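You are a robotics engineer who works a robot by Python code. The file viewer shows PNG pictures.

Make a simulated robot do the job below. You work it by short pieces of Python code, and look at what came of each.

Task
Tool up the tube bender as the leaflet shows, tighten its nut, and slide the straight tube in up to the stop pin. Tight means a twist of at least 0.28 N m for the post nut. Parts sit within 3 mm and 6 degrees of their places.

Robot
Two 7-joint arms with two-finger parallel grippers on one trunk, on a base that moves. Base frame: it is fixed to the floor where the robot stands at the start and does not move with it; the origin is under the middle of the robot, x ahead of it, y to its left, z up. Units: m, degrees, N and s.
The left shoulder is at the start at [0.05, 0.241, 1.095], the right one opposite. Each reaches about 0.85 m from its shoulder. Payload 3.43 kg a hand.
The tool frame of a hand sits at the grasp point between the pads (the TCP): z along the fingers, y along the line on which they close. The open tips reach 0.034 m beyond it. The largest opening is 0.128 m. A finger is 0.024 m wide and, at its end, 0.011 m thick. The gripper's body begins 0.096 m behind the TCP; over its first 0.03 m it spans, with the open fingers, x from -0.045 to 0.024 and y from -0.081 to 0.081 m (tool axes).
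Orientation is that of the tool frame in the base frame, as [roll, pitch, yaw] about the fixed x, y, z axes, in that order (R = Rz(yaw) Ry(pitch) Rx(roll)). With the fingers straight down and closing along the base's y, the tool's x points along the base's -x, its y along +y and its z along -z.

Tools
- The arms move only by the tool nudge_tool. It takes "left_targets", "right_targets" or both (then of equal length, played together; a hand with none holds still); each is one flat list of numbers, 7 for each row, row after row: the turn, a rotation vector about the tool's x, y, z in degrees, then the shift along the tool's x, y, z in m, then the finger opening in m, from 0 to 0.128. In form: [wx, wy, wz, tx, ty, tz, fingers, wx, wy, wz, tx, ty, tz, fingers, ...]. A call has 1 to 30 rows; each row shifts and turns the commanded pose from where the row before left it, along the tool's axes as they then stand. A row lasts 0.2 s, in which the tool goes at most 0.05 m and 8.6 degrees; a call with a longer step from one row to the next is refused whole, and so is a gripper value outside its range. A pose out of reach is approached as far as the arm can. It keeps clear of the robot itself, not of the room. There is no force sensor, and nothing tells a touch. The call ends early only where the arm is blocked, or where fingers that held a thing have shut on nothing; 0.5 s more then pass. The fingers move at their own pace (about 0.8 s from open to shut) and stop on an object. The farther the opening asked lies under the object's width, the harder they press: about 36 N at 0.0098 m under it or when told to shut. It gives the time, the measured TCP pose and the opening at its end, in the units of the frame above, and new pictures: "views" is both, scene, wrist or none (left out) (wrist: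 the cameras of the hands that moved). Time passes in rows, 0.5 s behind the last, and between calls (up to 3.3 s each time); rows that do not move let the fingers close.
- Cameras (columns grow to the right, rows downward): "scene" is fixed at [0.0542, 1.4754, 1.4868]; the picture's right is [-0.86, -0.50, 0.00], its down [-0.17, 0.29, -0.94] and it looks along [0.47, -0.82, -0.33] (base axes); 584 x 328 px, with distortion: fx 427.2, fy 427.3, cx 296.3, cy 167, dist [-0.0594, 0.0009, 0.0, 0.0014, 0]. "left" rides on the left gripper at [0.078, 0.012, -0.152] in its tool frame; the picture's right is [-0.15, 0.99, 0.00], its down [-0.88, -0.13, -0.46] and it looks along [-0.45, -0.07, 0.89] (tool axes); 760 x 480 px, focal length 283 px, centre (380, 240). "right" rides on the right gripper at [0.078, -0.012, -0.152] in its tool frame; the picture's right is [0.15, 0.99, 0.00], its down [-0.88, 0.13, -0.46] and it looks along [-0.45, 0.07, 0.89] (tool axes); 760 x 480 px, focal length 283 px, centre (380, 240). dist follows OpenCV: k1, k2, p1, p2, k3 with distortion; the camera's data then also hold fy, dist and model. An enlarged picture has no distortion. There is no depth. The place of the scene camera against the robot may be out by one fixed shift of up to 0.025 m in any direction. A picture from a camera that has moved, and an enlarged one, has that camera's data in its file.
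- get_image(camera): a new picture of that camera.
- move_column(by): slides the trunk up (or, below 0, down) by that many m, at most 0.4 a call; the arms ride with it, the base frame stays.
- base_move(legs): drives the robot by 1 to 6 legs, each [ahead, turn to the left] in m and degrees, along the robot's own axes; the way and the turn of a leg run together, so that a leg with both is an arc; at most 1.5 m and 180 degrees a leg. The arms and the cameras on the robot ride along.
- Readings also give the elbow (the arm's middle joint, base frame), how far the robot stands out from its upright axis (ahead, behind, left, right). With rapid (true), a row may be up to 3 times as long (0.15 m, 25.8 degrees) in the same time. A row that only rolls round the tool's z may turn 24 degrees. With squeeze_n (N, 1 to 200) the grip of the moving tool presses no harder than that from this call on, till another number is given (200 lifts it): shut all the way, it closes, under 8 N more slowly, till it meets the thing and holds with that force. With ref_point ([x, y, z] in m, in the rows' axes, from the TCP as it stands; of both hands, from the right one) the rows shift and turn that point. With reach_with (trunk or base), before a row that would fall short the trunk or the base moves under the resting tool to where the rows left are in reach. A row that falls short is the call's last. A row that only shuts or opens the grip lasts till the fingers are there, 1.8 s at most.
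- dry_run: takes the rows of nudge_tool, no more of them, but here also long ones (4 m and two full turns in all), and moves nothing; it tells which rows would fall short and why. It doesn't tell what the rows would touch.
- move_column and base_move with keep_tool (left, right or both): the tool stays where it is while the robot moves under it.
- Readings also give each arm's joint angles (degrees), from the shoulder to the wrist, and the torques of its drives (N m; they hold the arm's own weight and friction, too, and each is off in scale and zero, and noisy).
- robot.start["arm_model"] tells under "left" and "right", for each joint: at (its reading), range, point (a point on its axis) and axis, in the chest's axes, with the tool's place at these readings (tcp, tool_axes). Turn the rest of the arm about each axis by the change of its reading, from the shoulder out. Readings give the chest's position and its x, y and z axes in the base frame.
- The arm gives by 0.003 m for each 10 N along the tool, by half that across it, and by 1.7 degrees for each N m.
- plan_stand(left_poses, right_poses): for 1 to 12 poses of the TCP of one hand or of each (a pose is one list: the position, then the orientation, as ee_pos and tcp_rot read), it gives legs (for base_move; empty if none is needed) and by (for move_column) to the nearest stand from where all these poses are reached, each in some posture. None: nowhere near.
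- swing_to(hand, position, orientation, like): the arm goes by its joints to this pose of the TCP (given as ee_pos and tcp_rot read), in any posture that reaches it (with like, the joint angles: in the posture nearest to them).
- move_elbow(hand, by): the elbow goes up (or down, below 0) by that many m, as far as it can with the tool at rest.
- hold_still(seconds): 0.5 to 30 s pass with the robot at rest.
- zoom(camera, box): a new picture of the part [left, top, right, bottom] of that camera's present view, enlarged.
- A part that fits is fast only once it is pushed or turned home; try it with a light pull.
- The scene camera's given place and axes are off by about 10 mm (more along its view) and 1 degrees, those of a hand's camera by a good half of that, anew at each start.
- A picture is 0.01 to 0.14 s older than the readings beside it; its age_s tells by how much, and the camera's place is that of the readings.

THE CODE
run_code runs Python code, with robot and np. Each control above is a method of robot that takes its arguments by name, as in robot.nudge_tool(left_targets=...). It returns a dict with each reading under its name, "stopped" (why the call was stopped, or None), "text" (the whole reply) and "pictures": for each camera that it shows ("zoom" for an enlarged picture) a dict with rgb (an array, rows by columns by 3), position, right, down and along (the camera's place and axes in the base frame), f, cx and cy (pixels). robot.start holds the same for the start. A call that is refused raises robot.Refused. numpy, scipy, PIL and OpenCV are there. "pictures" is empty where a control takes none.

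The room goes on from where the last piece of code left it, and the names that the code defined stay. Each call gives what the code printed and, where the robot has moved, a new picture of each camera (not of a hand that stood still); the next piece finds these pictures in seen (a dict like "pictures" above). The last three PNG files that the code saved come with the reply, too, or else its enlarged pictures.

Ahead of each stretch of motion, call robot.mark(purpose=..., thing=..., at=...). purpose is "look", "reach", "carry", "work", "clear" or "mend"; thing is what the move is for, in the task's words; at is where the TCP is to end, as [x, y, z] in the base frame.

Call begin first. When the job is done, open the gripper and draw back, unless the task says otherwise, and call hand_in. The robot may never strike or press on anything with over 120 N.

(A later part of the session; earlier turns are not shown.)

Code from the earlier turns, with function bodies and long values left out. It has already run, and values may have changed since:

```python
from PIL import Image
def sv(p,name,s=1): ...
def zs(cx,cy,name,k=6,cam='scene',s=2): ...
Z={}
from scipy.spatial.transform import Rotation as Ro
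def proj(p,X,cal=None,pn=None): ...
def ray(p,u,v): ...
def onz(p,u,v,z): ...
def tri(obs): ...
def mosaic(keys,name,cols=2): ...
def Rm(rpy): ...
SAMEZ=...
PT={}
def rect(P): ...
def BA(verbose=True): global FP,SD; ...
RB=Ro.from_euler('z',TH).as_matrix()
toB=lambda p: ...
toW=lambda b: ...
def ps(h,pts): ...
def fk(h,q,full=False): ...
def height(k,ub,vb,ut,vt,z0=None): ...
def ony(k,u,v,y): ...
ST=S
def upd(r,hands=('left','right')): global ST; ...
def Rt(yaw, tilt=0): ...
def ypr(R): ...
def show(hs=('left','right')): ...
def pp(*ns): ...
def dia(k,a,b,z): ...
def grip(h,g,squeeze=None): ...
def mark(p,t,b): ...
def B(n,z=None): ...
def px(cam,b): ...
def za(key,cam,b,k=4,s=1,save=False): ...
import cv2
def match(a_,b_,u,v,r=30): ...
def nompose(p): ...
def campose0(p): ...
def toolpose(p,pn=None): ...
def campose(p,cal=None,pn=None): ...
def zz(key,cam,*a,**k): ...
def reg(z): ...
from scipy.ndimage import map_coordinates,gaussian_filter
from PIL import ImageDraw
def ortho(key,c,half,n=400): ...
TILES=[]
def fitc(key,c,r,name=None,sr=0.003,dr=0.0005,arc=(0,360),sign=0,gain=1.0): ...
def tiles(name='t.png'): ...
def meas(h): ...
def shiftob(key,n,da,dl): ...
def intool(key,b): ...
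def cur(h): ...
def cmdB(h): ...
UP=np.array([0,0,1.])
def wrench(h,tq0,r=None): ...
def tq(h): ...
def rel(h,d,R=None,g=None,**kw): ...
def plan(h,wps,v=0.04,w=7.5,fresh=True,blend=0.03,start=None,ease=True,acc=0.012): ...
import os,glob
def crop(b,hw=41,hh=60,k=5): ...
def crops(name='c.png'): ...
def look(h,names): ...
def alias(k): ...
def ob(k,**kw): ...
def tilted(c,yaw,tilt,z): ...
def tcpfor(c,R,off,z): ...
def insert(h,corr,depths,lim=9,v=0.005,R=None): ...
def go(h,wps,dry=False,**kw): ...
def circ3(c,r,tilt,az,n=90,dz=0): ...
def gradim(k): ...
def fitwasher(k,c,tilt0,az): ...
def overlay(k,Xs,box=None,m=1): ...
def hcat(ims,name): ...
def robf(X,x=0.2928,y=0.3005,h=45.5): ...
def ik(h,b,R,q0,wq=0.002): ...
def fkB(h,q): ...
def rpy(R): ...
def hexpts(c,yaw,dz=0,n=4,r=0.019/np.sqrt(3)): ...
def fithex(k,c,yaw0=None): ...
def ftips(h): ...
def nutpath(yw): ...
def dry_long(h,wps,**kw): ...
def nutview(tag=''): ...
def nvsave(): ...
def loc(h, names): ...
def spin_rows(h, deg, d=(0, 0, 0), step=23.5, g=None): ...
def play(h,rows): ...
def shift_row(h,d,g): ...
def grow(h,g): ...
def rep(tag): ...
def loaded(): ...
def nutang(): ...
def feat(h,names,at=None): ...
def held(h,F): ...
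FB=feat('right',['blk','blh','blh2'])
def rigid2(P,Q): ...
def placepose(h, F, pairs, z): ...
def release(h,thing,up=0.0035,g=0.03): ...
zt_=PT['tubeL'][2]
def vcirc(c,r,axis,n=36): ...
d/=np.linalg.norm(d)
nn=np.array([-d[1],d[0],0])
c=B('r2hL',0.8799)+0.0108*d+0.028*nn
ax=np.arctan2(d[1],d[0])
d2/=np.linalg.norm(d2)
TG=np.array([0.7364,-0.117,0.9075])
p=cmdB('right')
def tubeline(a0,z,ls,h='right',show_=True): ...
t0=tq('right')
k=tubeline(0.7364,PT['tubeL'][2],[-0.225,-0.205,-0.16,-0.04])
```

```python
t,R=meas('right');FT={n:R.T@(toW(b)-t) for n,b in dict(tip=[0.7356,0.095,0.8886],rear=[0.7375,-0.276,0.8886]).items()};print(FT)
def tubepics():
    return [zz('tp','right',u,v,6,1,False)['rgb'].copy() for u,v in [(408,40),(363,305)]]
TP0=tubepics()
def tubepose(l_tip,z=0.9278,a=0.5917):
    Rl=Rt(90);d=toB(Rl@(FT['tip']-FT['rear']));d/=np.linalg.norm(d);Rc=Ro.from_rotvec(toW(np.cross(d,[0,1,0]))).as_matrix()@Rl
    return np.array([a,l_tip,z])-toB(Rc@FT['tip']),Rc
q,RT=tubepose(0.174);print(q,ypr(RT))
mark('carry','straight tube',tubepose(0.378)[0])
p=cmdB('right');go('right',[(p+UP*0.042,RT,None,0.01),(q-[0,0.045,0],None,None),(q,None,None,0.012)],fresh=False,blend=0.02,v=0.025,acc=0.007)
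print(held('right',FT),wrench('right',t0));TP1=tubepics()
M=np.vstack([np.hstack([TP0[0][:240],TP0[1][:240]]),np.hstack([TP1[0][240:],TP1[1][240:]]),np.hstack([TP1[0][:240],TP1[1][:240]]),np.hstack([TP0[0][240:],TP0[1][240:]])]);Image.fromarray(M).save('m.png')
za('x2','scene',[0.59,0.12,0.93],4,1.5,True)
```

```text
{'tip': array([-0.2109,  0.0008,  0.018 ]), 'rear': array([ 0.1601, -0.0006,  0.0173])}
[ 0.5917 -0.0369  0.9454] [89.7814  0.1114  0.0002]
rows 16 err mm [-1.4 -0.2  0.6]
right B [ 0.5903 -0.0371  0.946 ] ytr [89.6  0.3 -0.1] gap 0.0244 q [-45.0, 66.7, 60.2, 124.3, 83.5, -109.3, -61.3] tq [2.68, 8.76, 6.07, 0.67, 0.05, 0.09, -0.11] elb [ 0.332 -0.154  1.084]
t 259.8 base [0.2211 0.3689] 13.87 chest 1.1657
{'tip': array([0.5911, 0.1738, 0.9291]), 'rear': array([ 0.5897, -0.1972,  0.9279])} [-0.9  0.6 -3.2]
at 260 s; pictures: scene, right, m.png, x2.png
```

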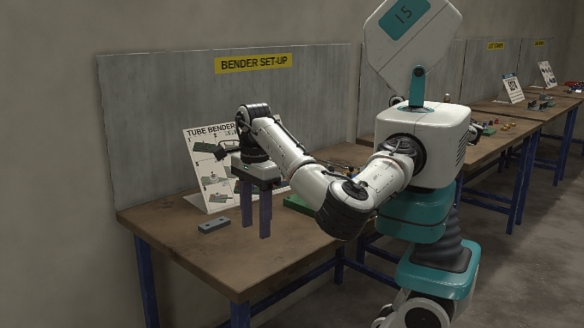

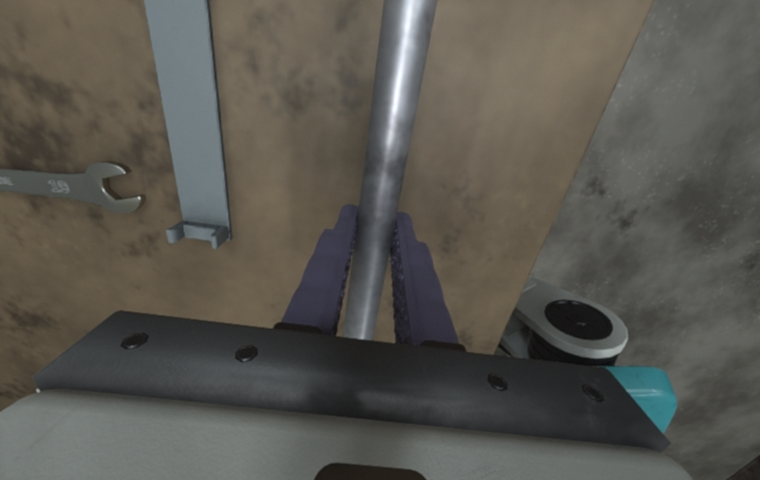

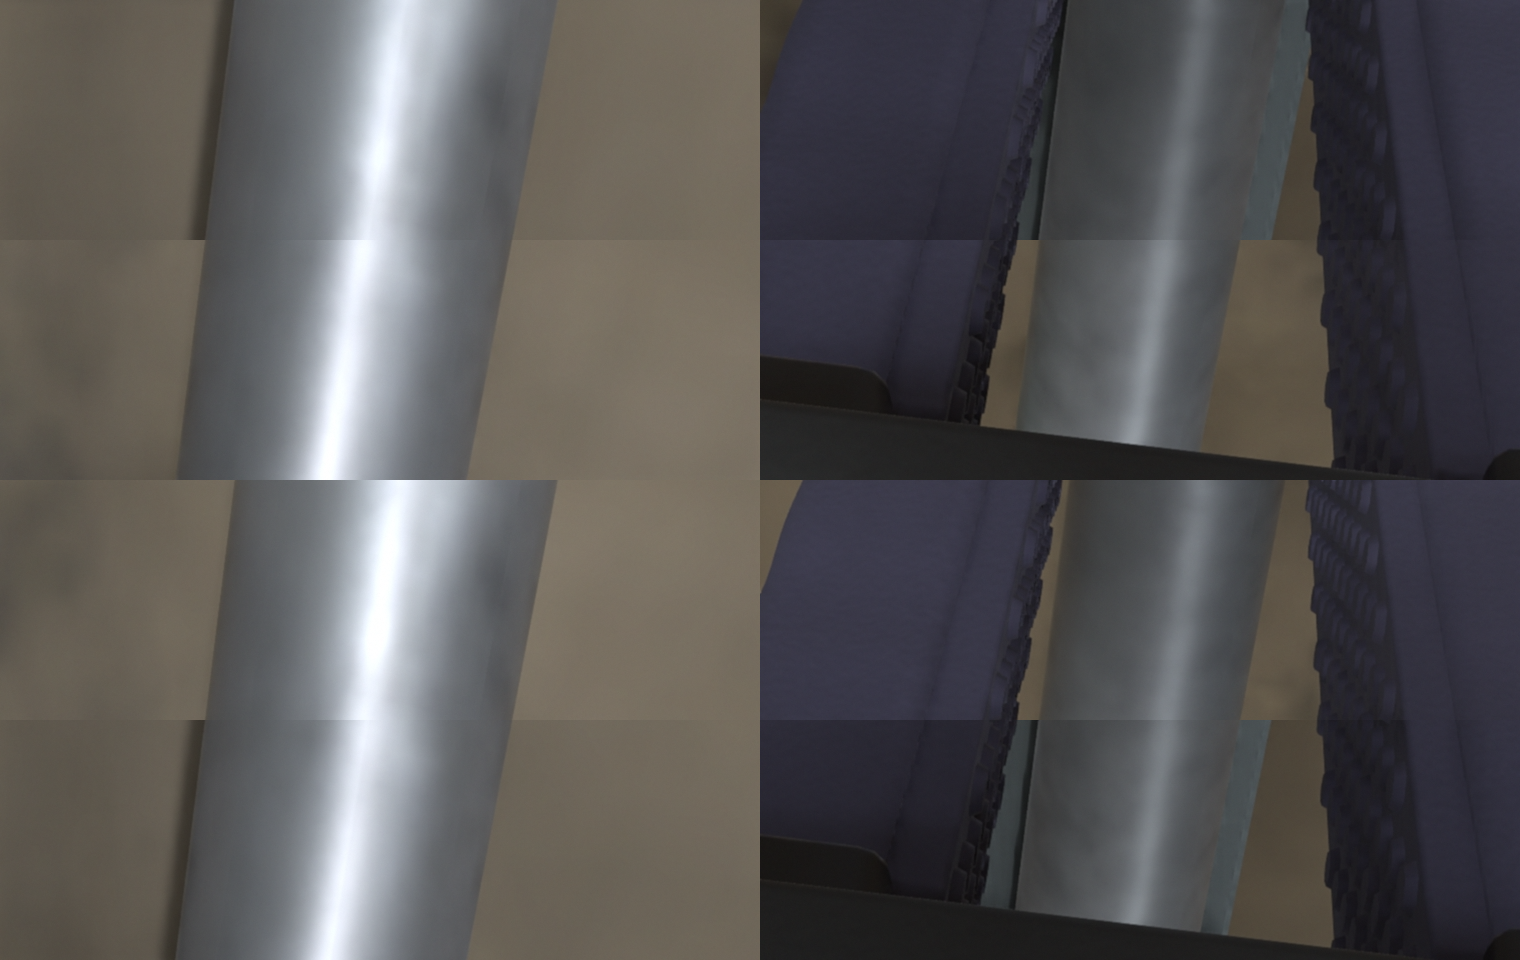

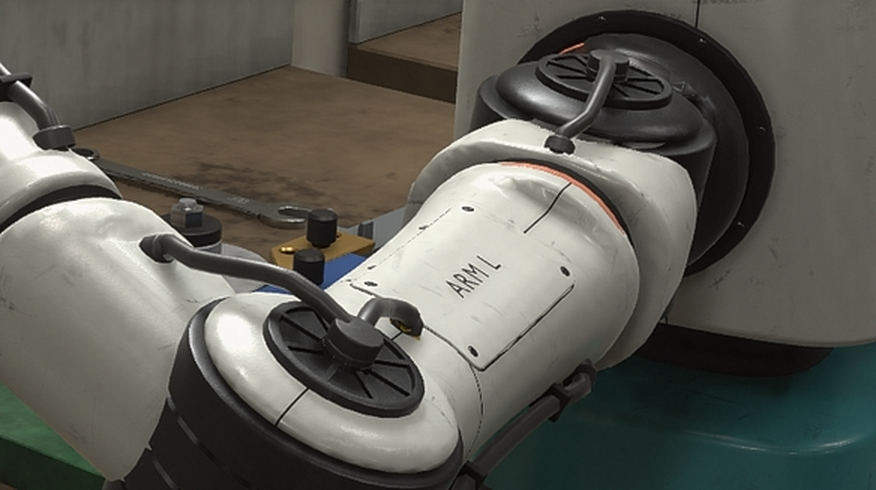

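```python
mark('work','straight tube',tubepose(0.378)[0])
def push(dl,corr=(0,0),v=0.006,slow=0):
    tb=tq('right');p=cmdB('right')+[corr[0],0,corr[1]];w=[]
    if any(corr): w.append((p+[0,0.005,0],None,None,0.006))
    if slow: w.append((p+[0,dl-slow,0],None,None,v))
    w.append((p+[0,dl,0],None,None,0.005 if slow else v))
    go('right',w,fresh=False,blend=0.002,quiet=True,acc=0.006);F=wrench('right',tb);zz('tp','right',380,200,1.2,1,False)
    H=held('right',FT);print(H,'err',((cur('right')-cmdB('right'))*1000).round(1),F,ypr(meas('right')[1]).round(2),ST['right_joint angles'],ST['right_joint torques'][4:]);return F,H
F,H=push(0.018,(0.0008,-0.0008))
if F[1]<6:
    F,H=push(0.030)
    if F[1]<6:
        c=np.clip([0.5917-H['tip'][0],0.928-H['tip'][2]],-0.002,0.002)*0.7;F,H=push(0.135,c,v=0.016)
```

```text
{'tip': array([0.5918, 0.1909, 0.9286]), 'rear': array([ 0.5913, -0.1801,  0.9268])} err [-1.  -1.2  0.6] [ 0.3 -0.  -0.7] [89.71  0.39  0.03] [-44.4, 68.6, 58.3, 126.0, 84.6, -108.1, -57.5] [0.02, 0.14, -0.04]
{'tip': array([0.5918, 0.2216, 0.9278]), 'rear': array([ 0.5927, -0.1494,  0.9285])} err [-0.1 -0.4  1.2] [ 0.2 -0.2 -0.1] [89.92 -0.    0.1 ] [-43.6, 72.9, 54.7, 129.3, 86.5, -105.4, -50.3] [-0.01, 0.14, 0.03]
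{'tip': array([0.5909, 0.3565, 0.9274]), 'rear': array([ 0.5899, -0.0145,  0.9284])} err [-2.  -0.5  0.8] [ 0.5  0.5 -0.8] [89.63 -0.04  0.16] [-46.4, 103.7, 47.2, 136.2, 96.6, -83.3, -19.9] [0.01, 0.33, -0.07]
at 266 s; pictures: scene, right, 884_zoom.png, 887_zoom.png, 890_zoom.png
```

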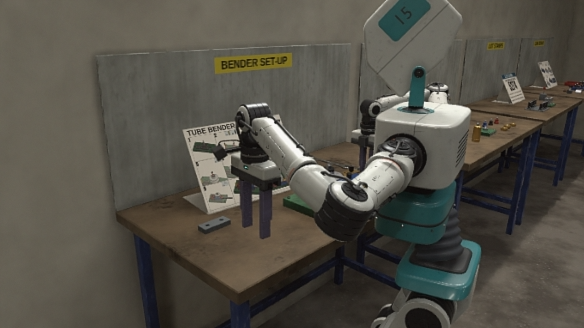

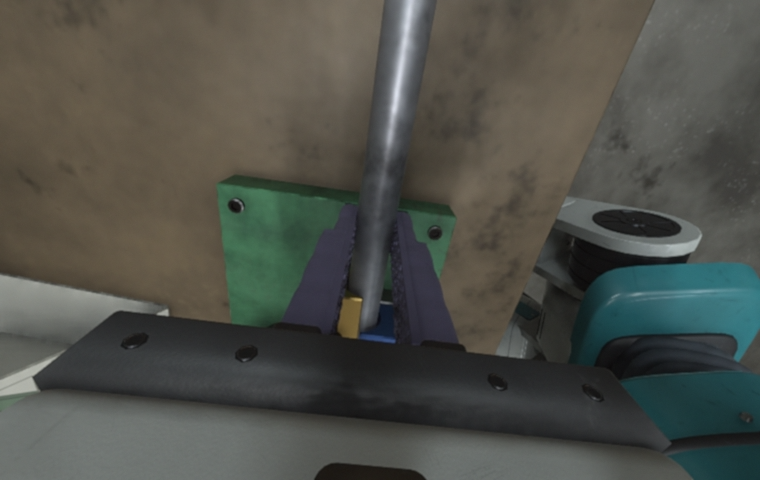

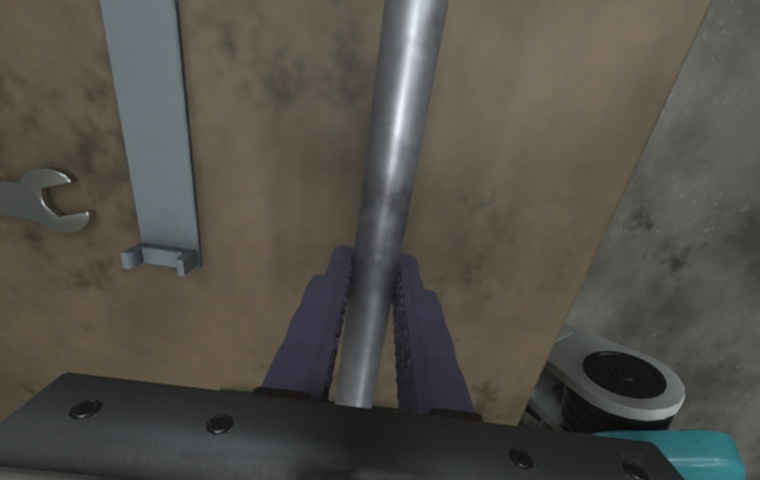

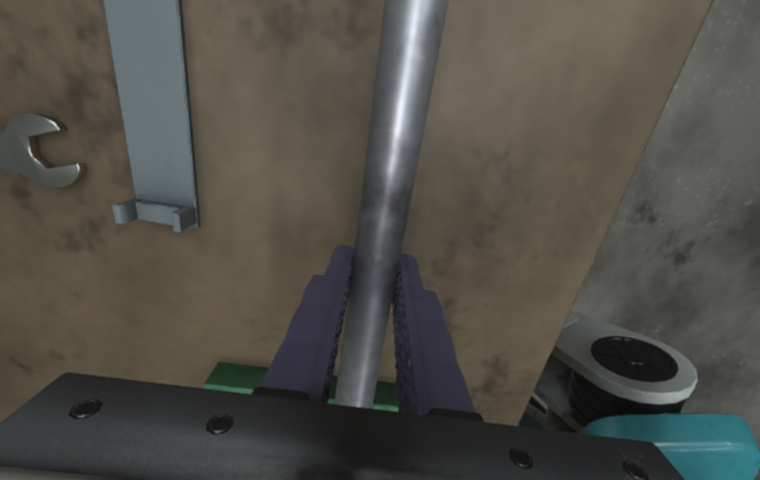

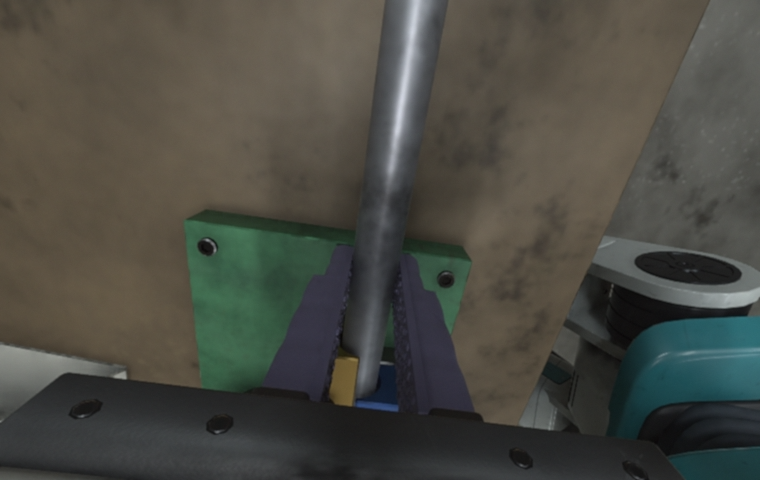

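```python
F,H=push(0.022,(0.001,0));assert F[1]<6
rel('right',[0,0,-0.0027],quiet=True);print(held('right',FT));za('z1','right',[0.592,0.19,0.935],5,1)
l0=cur('right')[1];grip('right',0.036);rel('right',[0,-0.07,0],v=0.025);print(cur('right'))
za('z2','right',[0.592,0.185,0.935],5,1);zz('z3','right',405,60,3,1,False);zz('z4','right',380,200,1.2,1,False);mosaic(['z1','z2','z3','z4'],'m.png')
k=tubeline(0.5917,0.925,[0.02,0.05,0.13,0.16]);tiles()
```

```text
{'tip': array([0.5923, 0.3777, 0.929 ]), 'rear': array([0.5924, 0.0067, 0.9301])} err [-1.  -1.2  2.5] [ 2.8  1.2 -1. ] [89.8  -0.06  0.24] [-47.0, 110.5, 46.3, 135.6, 98.1, -78.6, -16.2] [-0.51, 0.8, 0.02]
{'tip': array([0.5923, 0.3786, 0.9293]), 'rear': array([0.5916, 0.0076, 0.9294])}
gap 0.0363 [0.5923 0.1685 0.9414]
rows 5 err mm [0.8 1.7 0.7]
right B [0.5942 0.0998 0.9427] ytr [89.8 -0.   0.2] gap 0.0363 q [-40.2, 91.2, 42.7, 134.9, 92.5, -91.0, -30.1] tq [4.11, 7.47, 4.86, -0.55, -0.03, 0.08, -0.03] elb [ 0.425 -0.151  1.171]
t 269.7 base [0.2211 0.3689] 13.87 chest 1.1675
[0.5942 0.0998 0.9427]
[[ 0.02    0.5906 25.    ]
 [ 0.05    0.5907 25.2   ]
 [ 0.13    0.5909 25.3   ]
 [ 0.16    0.5909 25.6   ]] slope deg 0.17
at 270 s; pictures: scene, right, m.png, t.png
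```

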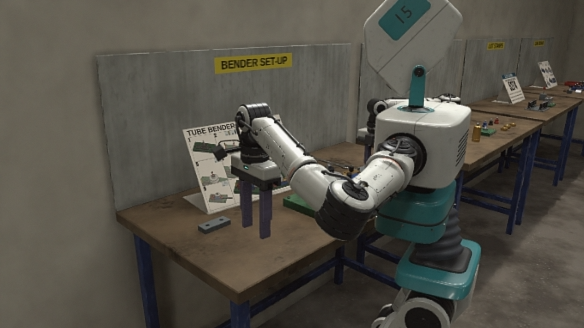

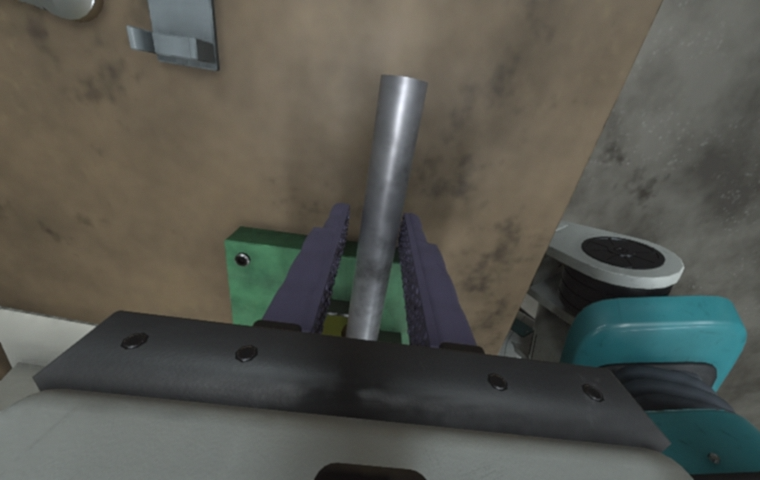

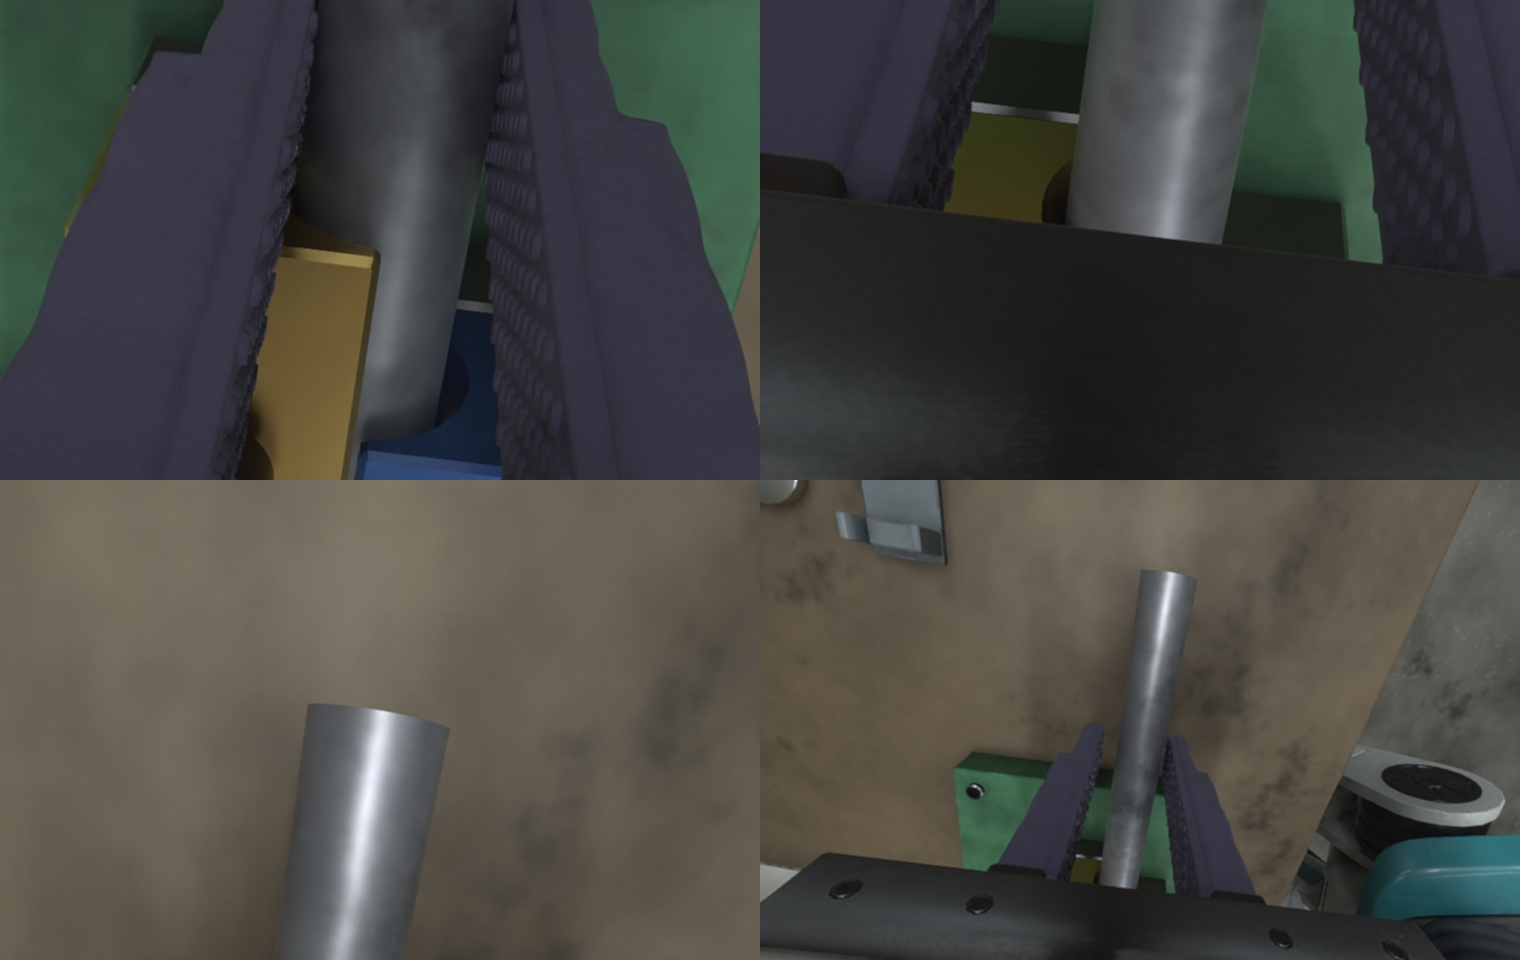

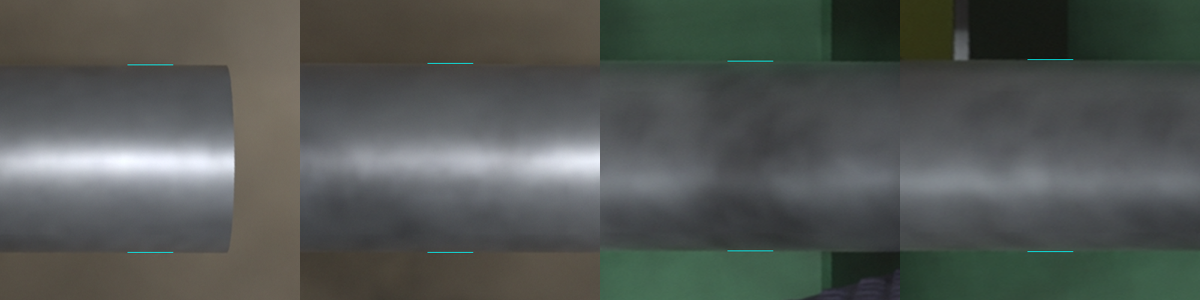

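```python
play('right',shift_row('right',(-0.003,0,0),0.032)+grow('right',0));zz('tp','right',380,200,1.2,1,False);print(ST['right_finger_gap'],cur('right'))
def rear(l):
    za('re','right',[0.5917,l,0.925],4);O=ortho('re',np.array([0.5917,l,0.925]),0.02,400).astype(float);TILES.append(Image.fromarray(O.astype(np.uint8)).resize((300,300)))
    s_=(O[...,0]-O[...,2])/O.sum(2);m=gaussian_filter(s_,2)<0.05;rows=np.where(m[:,20:60].mean(1)>.5)[0];e=[np.where(m[r_])[0].max() for r_ in (rows[0]+6,rows[-1]-6)];return round(l+0.02-(np.mean(e)+1)*1e-4,4),round(0.5917+0.02-(rows[0]+rows[-1]+1)/2*1e-4,4)
lr,ar=rear(0.0096);print(lr,ar)
t,R=meas('right');FT={n:R.T@(toW(b)-t) for n,b in dict(tip=[0.5917,lr+0.371,0.925],rear=[ar,lr,0.925]).items()}
F,H=push(0.431-lr-0.371,v=0.012);print(rear(H['rear'][1]))
for i in range(4):
    F,H=push(0.0065 if i==0 else 0.0015,v=0.0025);print(rear(H['rear'][1]))
    if F[1]>3: break
tiles()
```

```text
0.024 [0.5899 0.0972 0.9436]
0.0082 0.5889
{'tip': array([0.593 , 0.4315, 0.9252]), 'rear': array([0.5901, 0.0605, 0.9264])} err [ 0.6 -0.2  2.7] [-1.3  3.5 -3. ] [89.71 -0.28 -0.1 ] [-42.9, 106.2, 42.3, 136.5, 96.7, -80.5, -18.9] [0.78, 0.88, -0.07]
(np.float64(0.0604), np.float64(0.5903))
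{'tip': array([0.5924, 0.4379, 0.9255]), 'rear': array([0.5897, 0.0669, 0.9265])} err [ 0.1 -0.4  2.9] [0.  0.  0.3] [89.74 -0.24 -0.1 ] [-43.4, 107.8, 42.6, 136.4, 97.2, -79.4, -17.8] [0.79, 0.89, -0.05]
(np.float64(0.0668), np.float64(0.5899))
{'tip': array([0.5924, 0.438 , 0.9255]), 'rear': array([0.5897, 0.067 , 0.9265])} err [ 0.2 -1.8  2.9] [ 1.   2.8 -0.7] [89.75 -0.24 -0.06] [-43.5, 108.0, 42.6, 136.3, 97.3, -79.3, -17.8] [0.79, 1.58, -0.13]
(np.float64(0.0668), np.float64(0.59))
{'tip': array([0.5927, 0.4379, 0.9253]), 'rear': array([0.5897, 0.0669, 0.9265])} err [ 0.3 -3.4  2.8] [ 0.1  4.2 -1.2] [89.7  -0.26  0.  ] [-43.6, 108.3, 42.7, 136.3, 97.4, -79.2, -17.7] [1.06, 2.53, -0.11]
(np.float64(0.0668), np.float64(0.59))
at 274 s; pictures: scene, right, t.png
```

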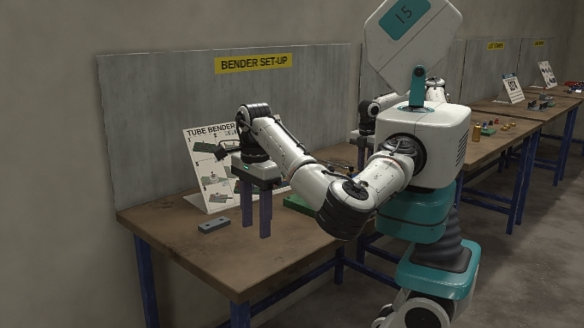

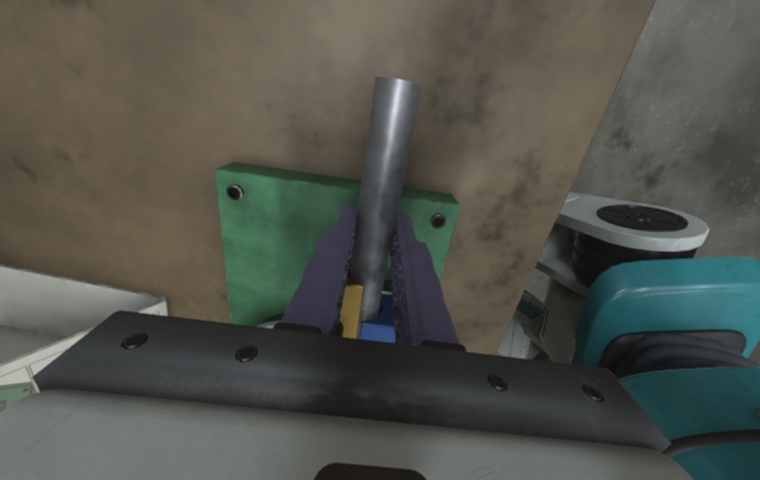

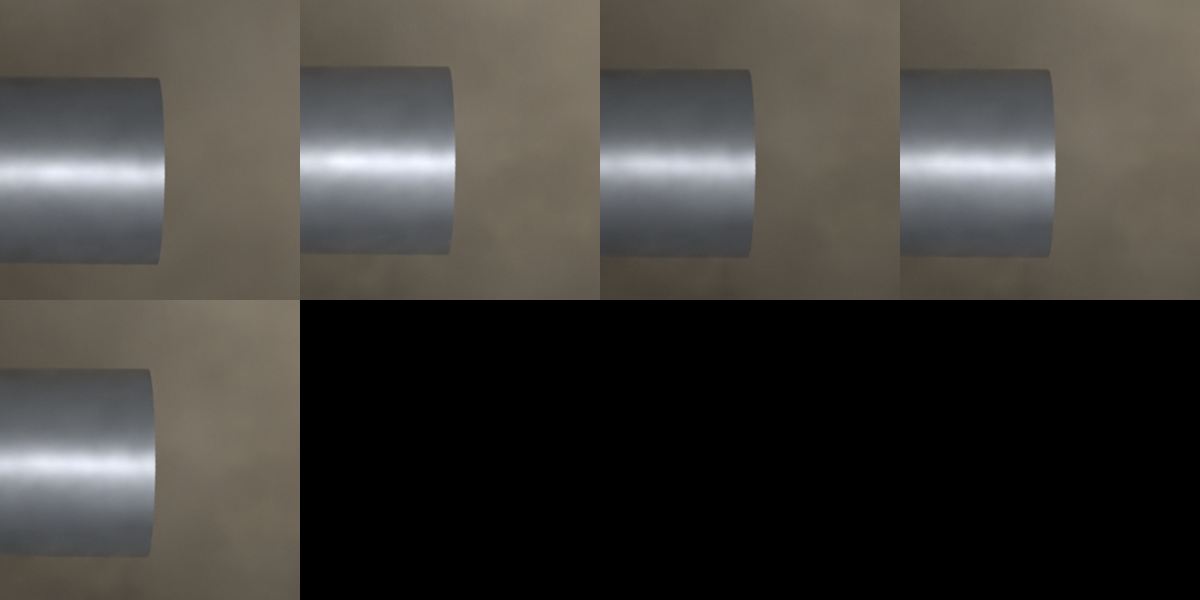

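```python
mark('clear','straight tube',[0.61,0.25,1.11])
play('right',shift_row('right',(0.0005,-0.0024,0.0015),0)+grow('right',0.042));print(cur('right'))
p=cmdB('right');go('right',[(p+UP*0.075,None,0.05),([0.61,0.25,1.11],Rt(15),0.09)],fresh=False,blend=0.025)
za('f1','right',[0.60,0.27,0.94],1.6,2,True);za('f2','right',[0.592,0.425,0.94],6,2,True)
```

```text
[0.5909 0.1585 0.9438]
rows 16 err mm [ 1.2 -0.3  1.1]
right B [0.6112 0.2497 1.1111] ytr [14.8 -0.  -0.1] gap 0.088 q [-28.2, 135.4, 52.8, 117.1, 131.0, -84.2, 55.2] tq [7.0, 3.45, 4.35, -4.05, 0.01, 0.14, -0.05] elb [ 0.496 -0.025  1.364]
t 278.9 base [0.2211 0.3689] 13.87 chest 1.1664
at 279 s; pictures: scene, right, f1.png, f2.png
```

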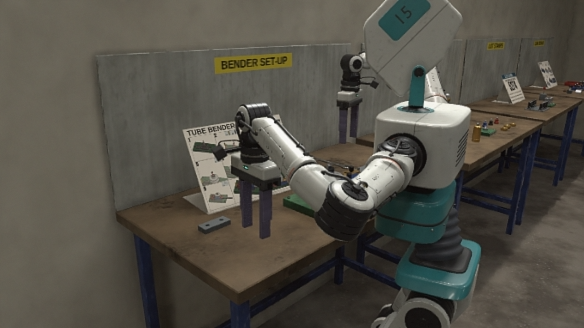

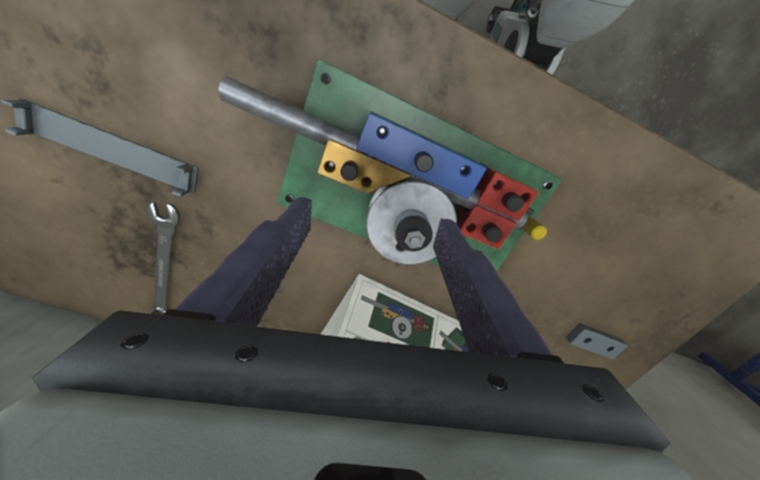

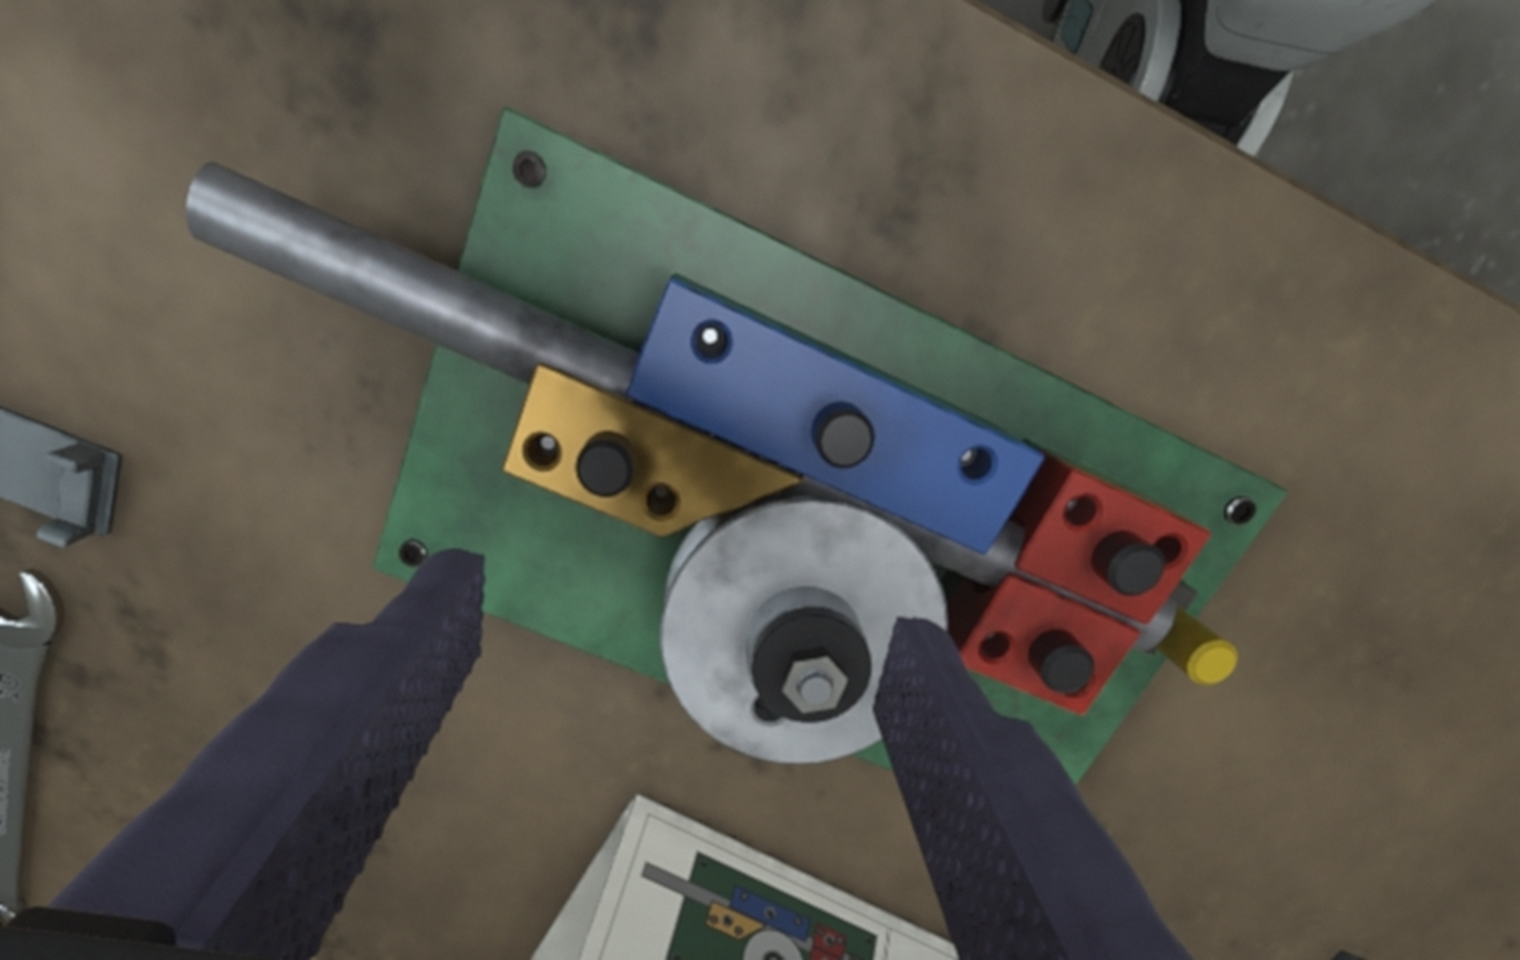

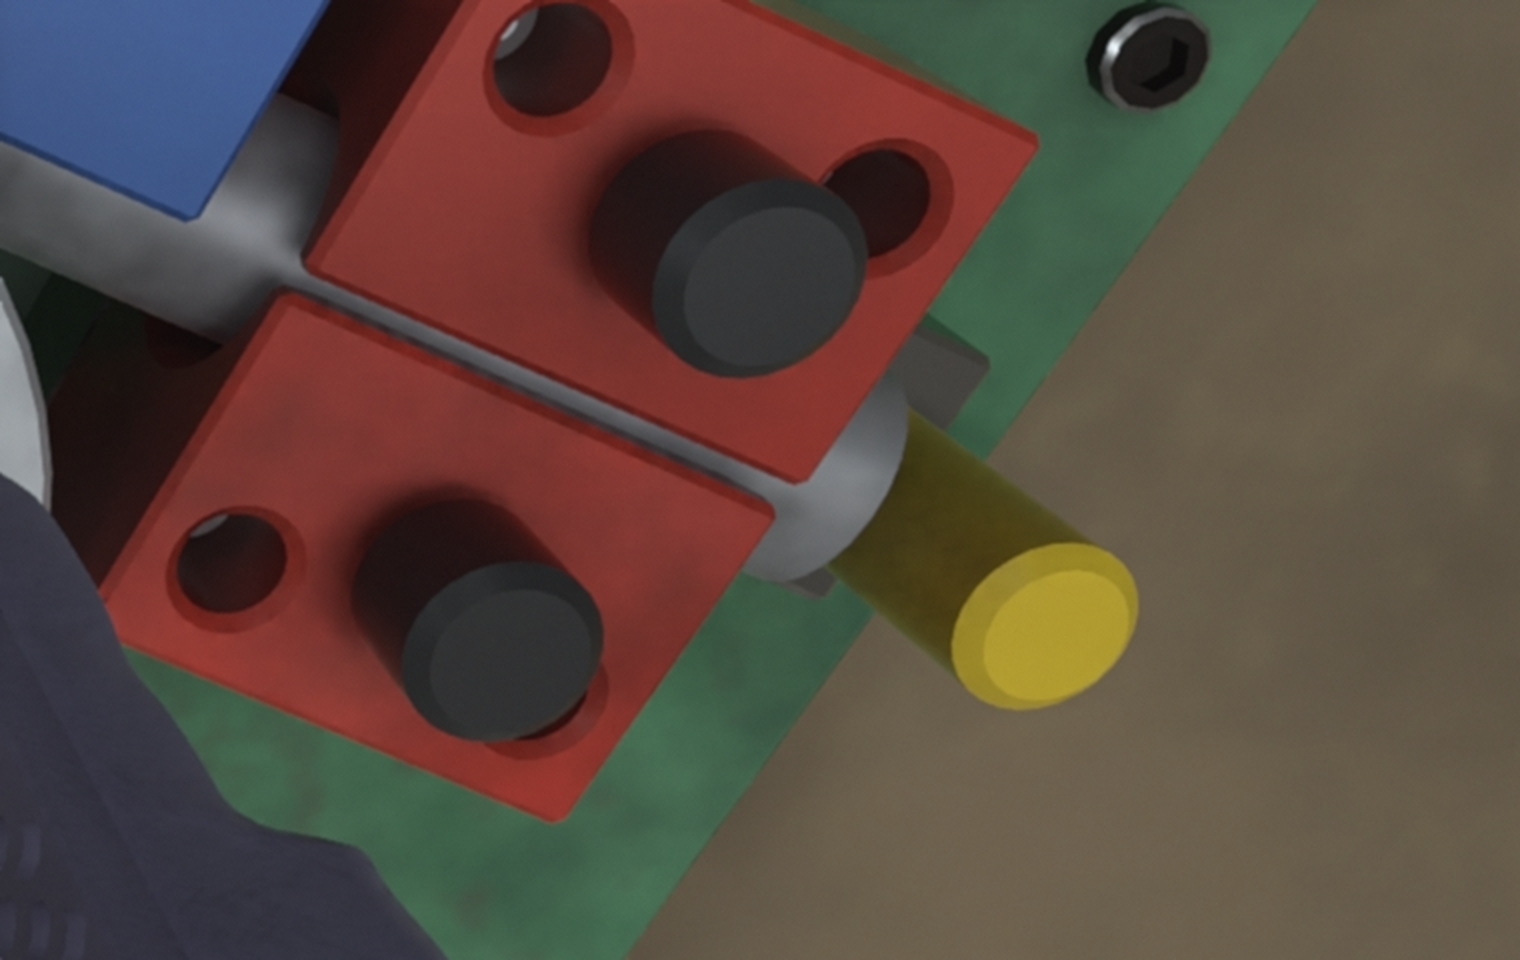

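```python
ob('f1',sFR=(527,169),sBR=(411,555),bR=(710,336));ob('f2',sFL=(1162,62));look('right',['stud']);TILES.clear();BA(False)
for n,b,r_ in [('pin',B('hstop',0.9603),.007),('blueR',B('bR',.9467),.007),('blueL',B('bL',.9467),.007),('blueK',[0.5717,0.2843,0.9683],.0075),('wipR',B('wR',.9467),.007),('wipL',B('wL',.9467),.007),('redF',B('fR',.9467),.007),('redB',B('kR',.9467),.007)]:
    za(n,'right',b,6);fitc(n,b,r_,dr=.0002)
tiles()
za('n3','right',B('stud'),6);print('nut',fithex('n3',B('stud',.9867),5))
za('f3','right',[0.592,0.066,0.925],6)
c=np.array([0.5917,0.4361,0.925])
hcat([overlay('f2',[vcirc(c,.0125,np.pi/2),vcirc(c-[0,.003,0],.0125,np.pi/2)],[700,330,1160,730],1.2),overlay('f3',[vcirc(c-[0,.37,0],.0125,np.pi/2)],[230,120,530,360],2)],'m.png')
g=robot.get_image(camera='scene');za('s9','scene',[0.58,0.25,0.95],6,2);hcat([overlay('s9',[circ3([0.5717,0.2843,0.9683],.0075,0,0,14),circ3([0.6117,0.2174,0.9683],.0075,0,0,14)])],'s.png')
```

```text
R128_stud stud [0.6466 0.31   0.9908] d [-0.13  0.6 ] r 4.98
pin None [0.591  0.4478 0.9603] d [-0.52  2.68] r 6.93
blueR None [0.5641 0.235  0.9467] d [0.28 0.72] r 7.0
blueL None [0.564  0.3353 0.9467] d [0.33 1.  ] r 7.02
blueK None [0.5721 0.2853 0.9683] d [0.4 1. ] r 7.57
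wipR None [0.62   0.1957 0.9467] d [0.13 0.4 ] r 7.0
wipL None [0.6199 0.2399 0.9467] d [0.07 0.48] r 7.04
redF None [0.5637 0.378  0.9467] d [0.   0.68] r 7.04
redB None [0.6205 0.3778 0.9467] d [0.92 0.4 ] r 7.04
nut (array([0.6465, 0.3093, 0.9867]), np.float64(4.6), np.float64(19.32))
at 279 s; pictures: t.png, m.png, s.png
```

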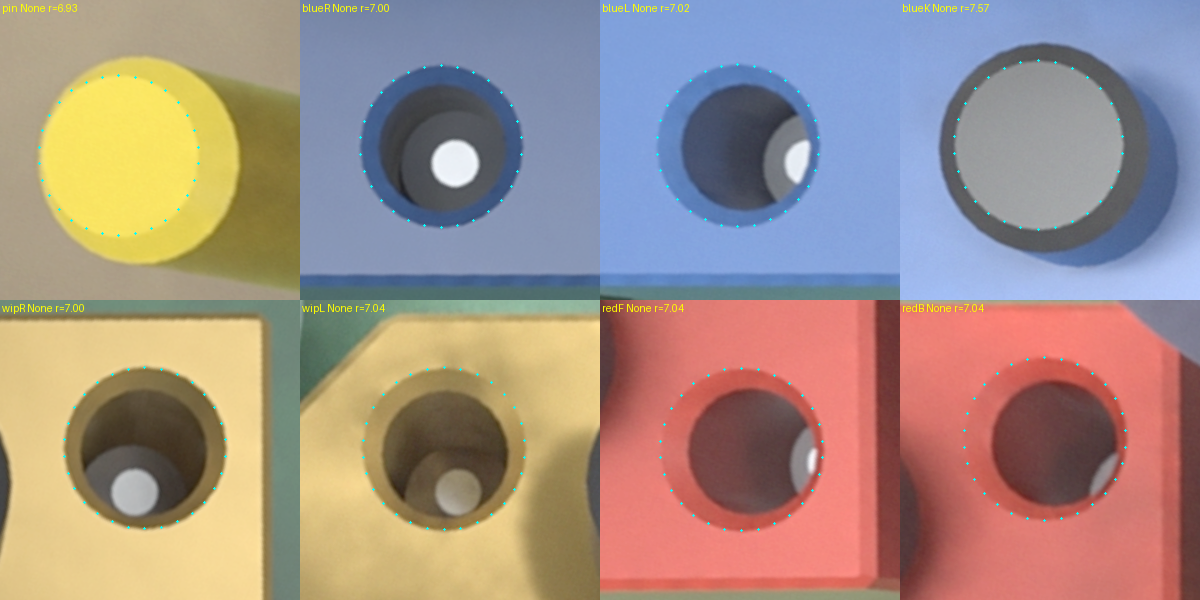

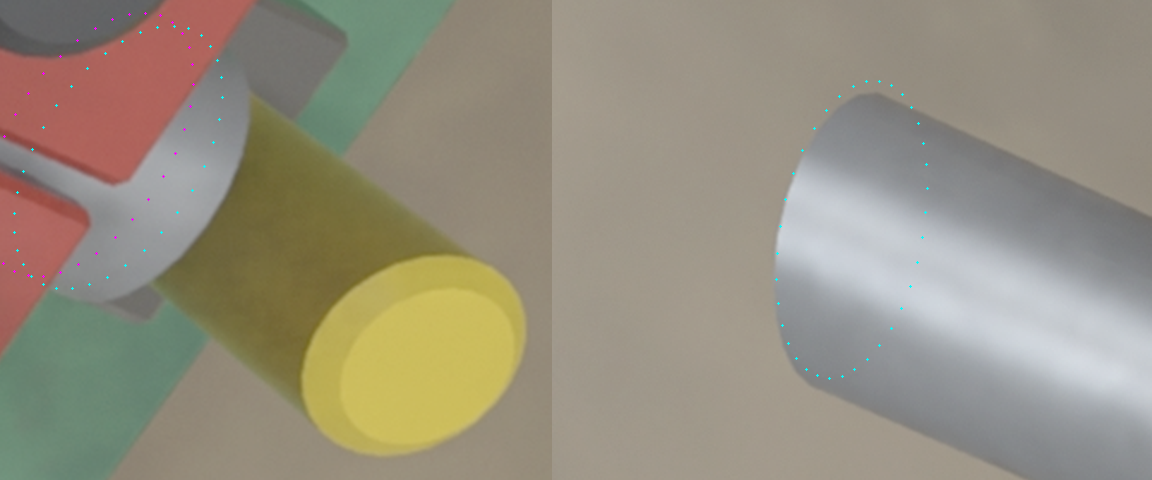

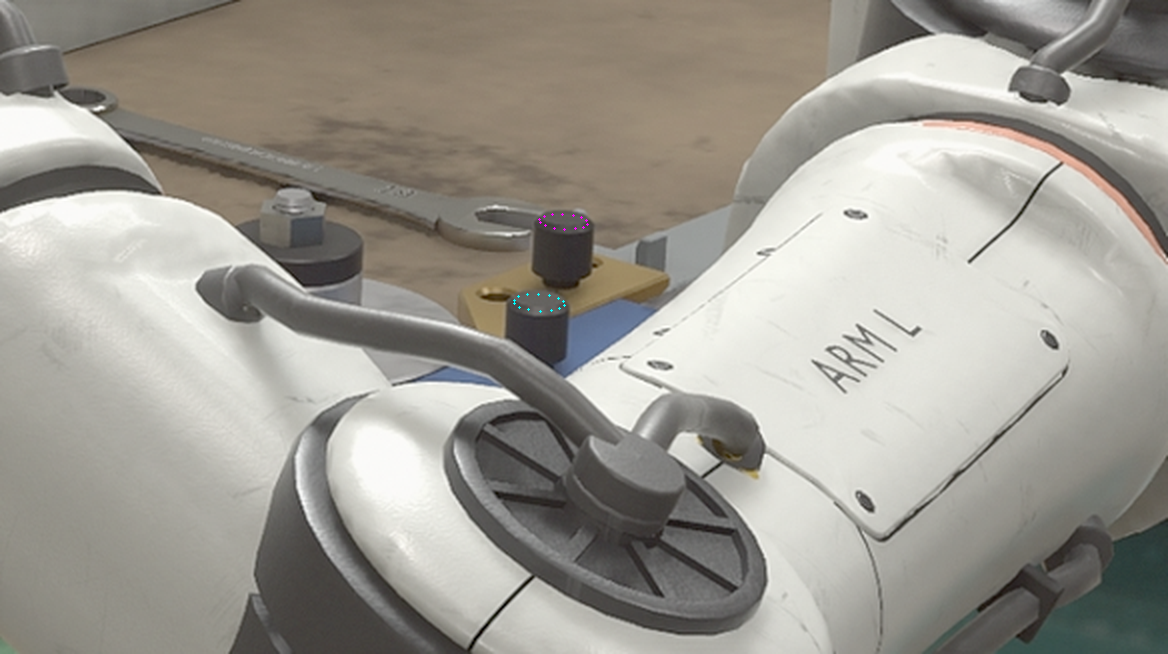

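```python
zz('lf','right',395,312,6,2.4,False)
p=Z['lf'];im=Image.fromarray(p['rgb']).resize((1824,1152),Image.LANCZOS).crop((350,280,1500,1000));im.save('lf.png')
fs=sorted(glob.glob('pics/*'));print(len(fs))
```

```text
1814
at 279 s; pictures: lf.png
```

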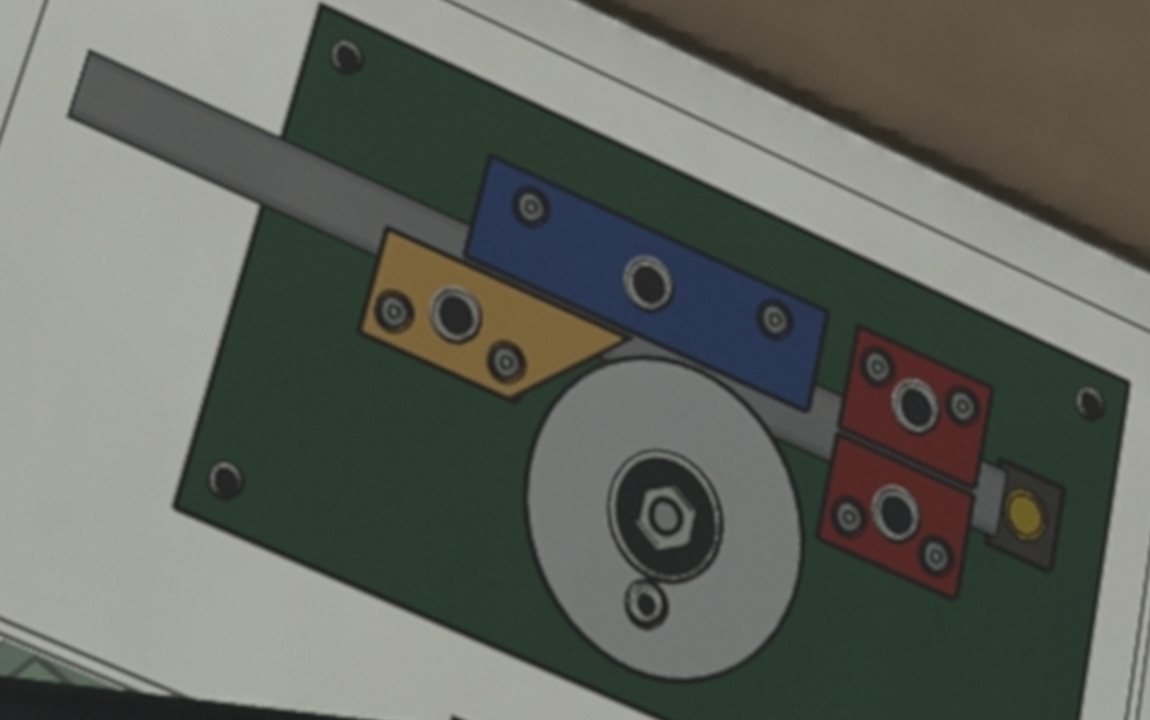

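```python
src=np.array([(530,206),(775,319),(394,311),(506,362),(877,366),(962,405),(848,516),(936,555),(1024,514),(665,517)],float)
dst=np.array([B(n)[:2] for n in ['bR','bL','wR','wL','fR','fL','kR','kL','hstop','stud']])*1000
Hh,_=cv2.findHomography(src,dst);f=lambda P:cv2.perspectiveTransform(np.array(P,float)[None],Hh)[0]
print((f(src)-dst).round(1).tolist());print('screws',f([(346,57),(1090,403),(226,480)]).round(1).tolist(),B('sFR'),B('sFL'))
print('rear',f([(90,51),(68,116)]).round(1).tolist(),'tip',f([(1006,472),(997,537)]).round(1).tolist())
def fitend(k,c,sel):
    G=gradim(k)
    def g(x):
        uv=proj(Z[k],vcirc(c+[x[0]/1e3,x[1]/1e3,0],.0125,np.pi/2,120)[sel])/Z[k]['s']-0.5;return -map_coordinates(G,[uv[:,1],uv[:,0]],order=1).mean()
    x=min(([a,b] for a in np.arange(-3,3,.1) for b in np.arange(-4,4,.1)),key=g);return c+[x[0]/1e3,x[1]/1e3,0]
for z in (.925,.9265,.928): print(fitend('f2',np.array([.5917,.437,z]),slice(10,50)),fitend('f3',np.array([.5917,.0665,z]),slice(2,58)))
```

```text
[[0.0, -0.2], [0.1, 0.2], [-0.2, 0.1], [-0.0, -0.0], [0.0, -0.0], [-0.0, -0.0], [-0.0, -0.2], [-0.3, 0.2], [0.1, -0.0], [0.3, -0.0]]
screws [[542.1, 154.3], [541.7, 464.3], [696.5, 154.3]] [0.542  0.1542 0.8938] [0.5416 0.4643 0.8938]
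rear [[579.9, 66.2], [604.4, 65.9]] tip [[579.9, 435.2], [603.8, 436.0]]
[0.5917 0.439  0.925 ] [0.5927 0.066  0.925 ]
[0.5915 0.438  0.9265] [0.5924 0.0668 0.9265]
[0.5912 0.437  0.928 ] [0.5921 0.0675 0.928 ]
at 279 s; pictures: none, as the robot has not moved
```

Request:
hand_in()

```text
Handed in.
```

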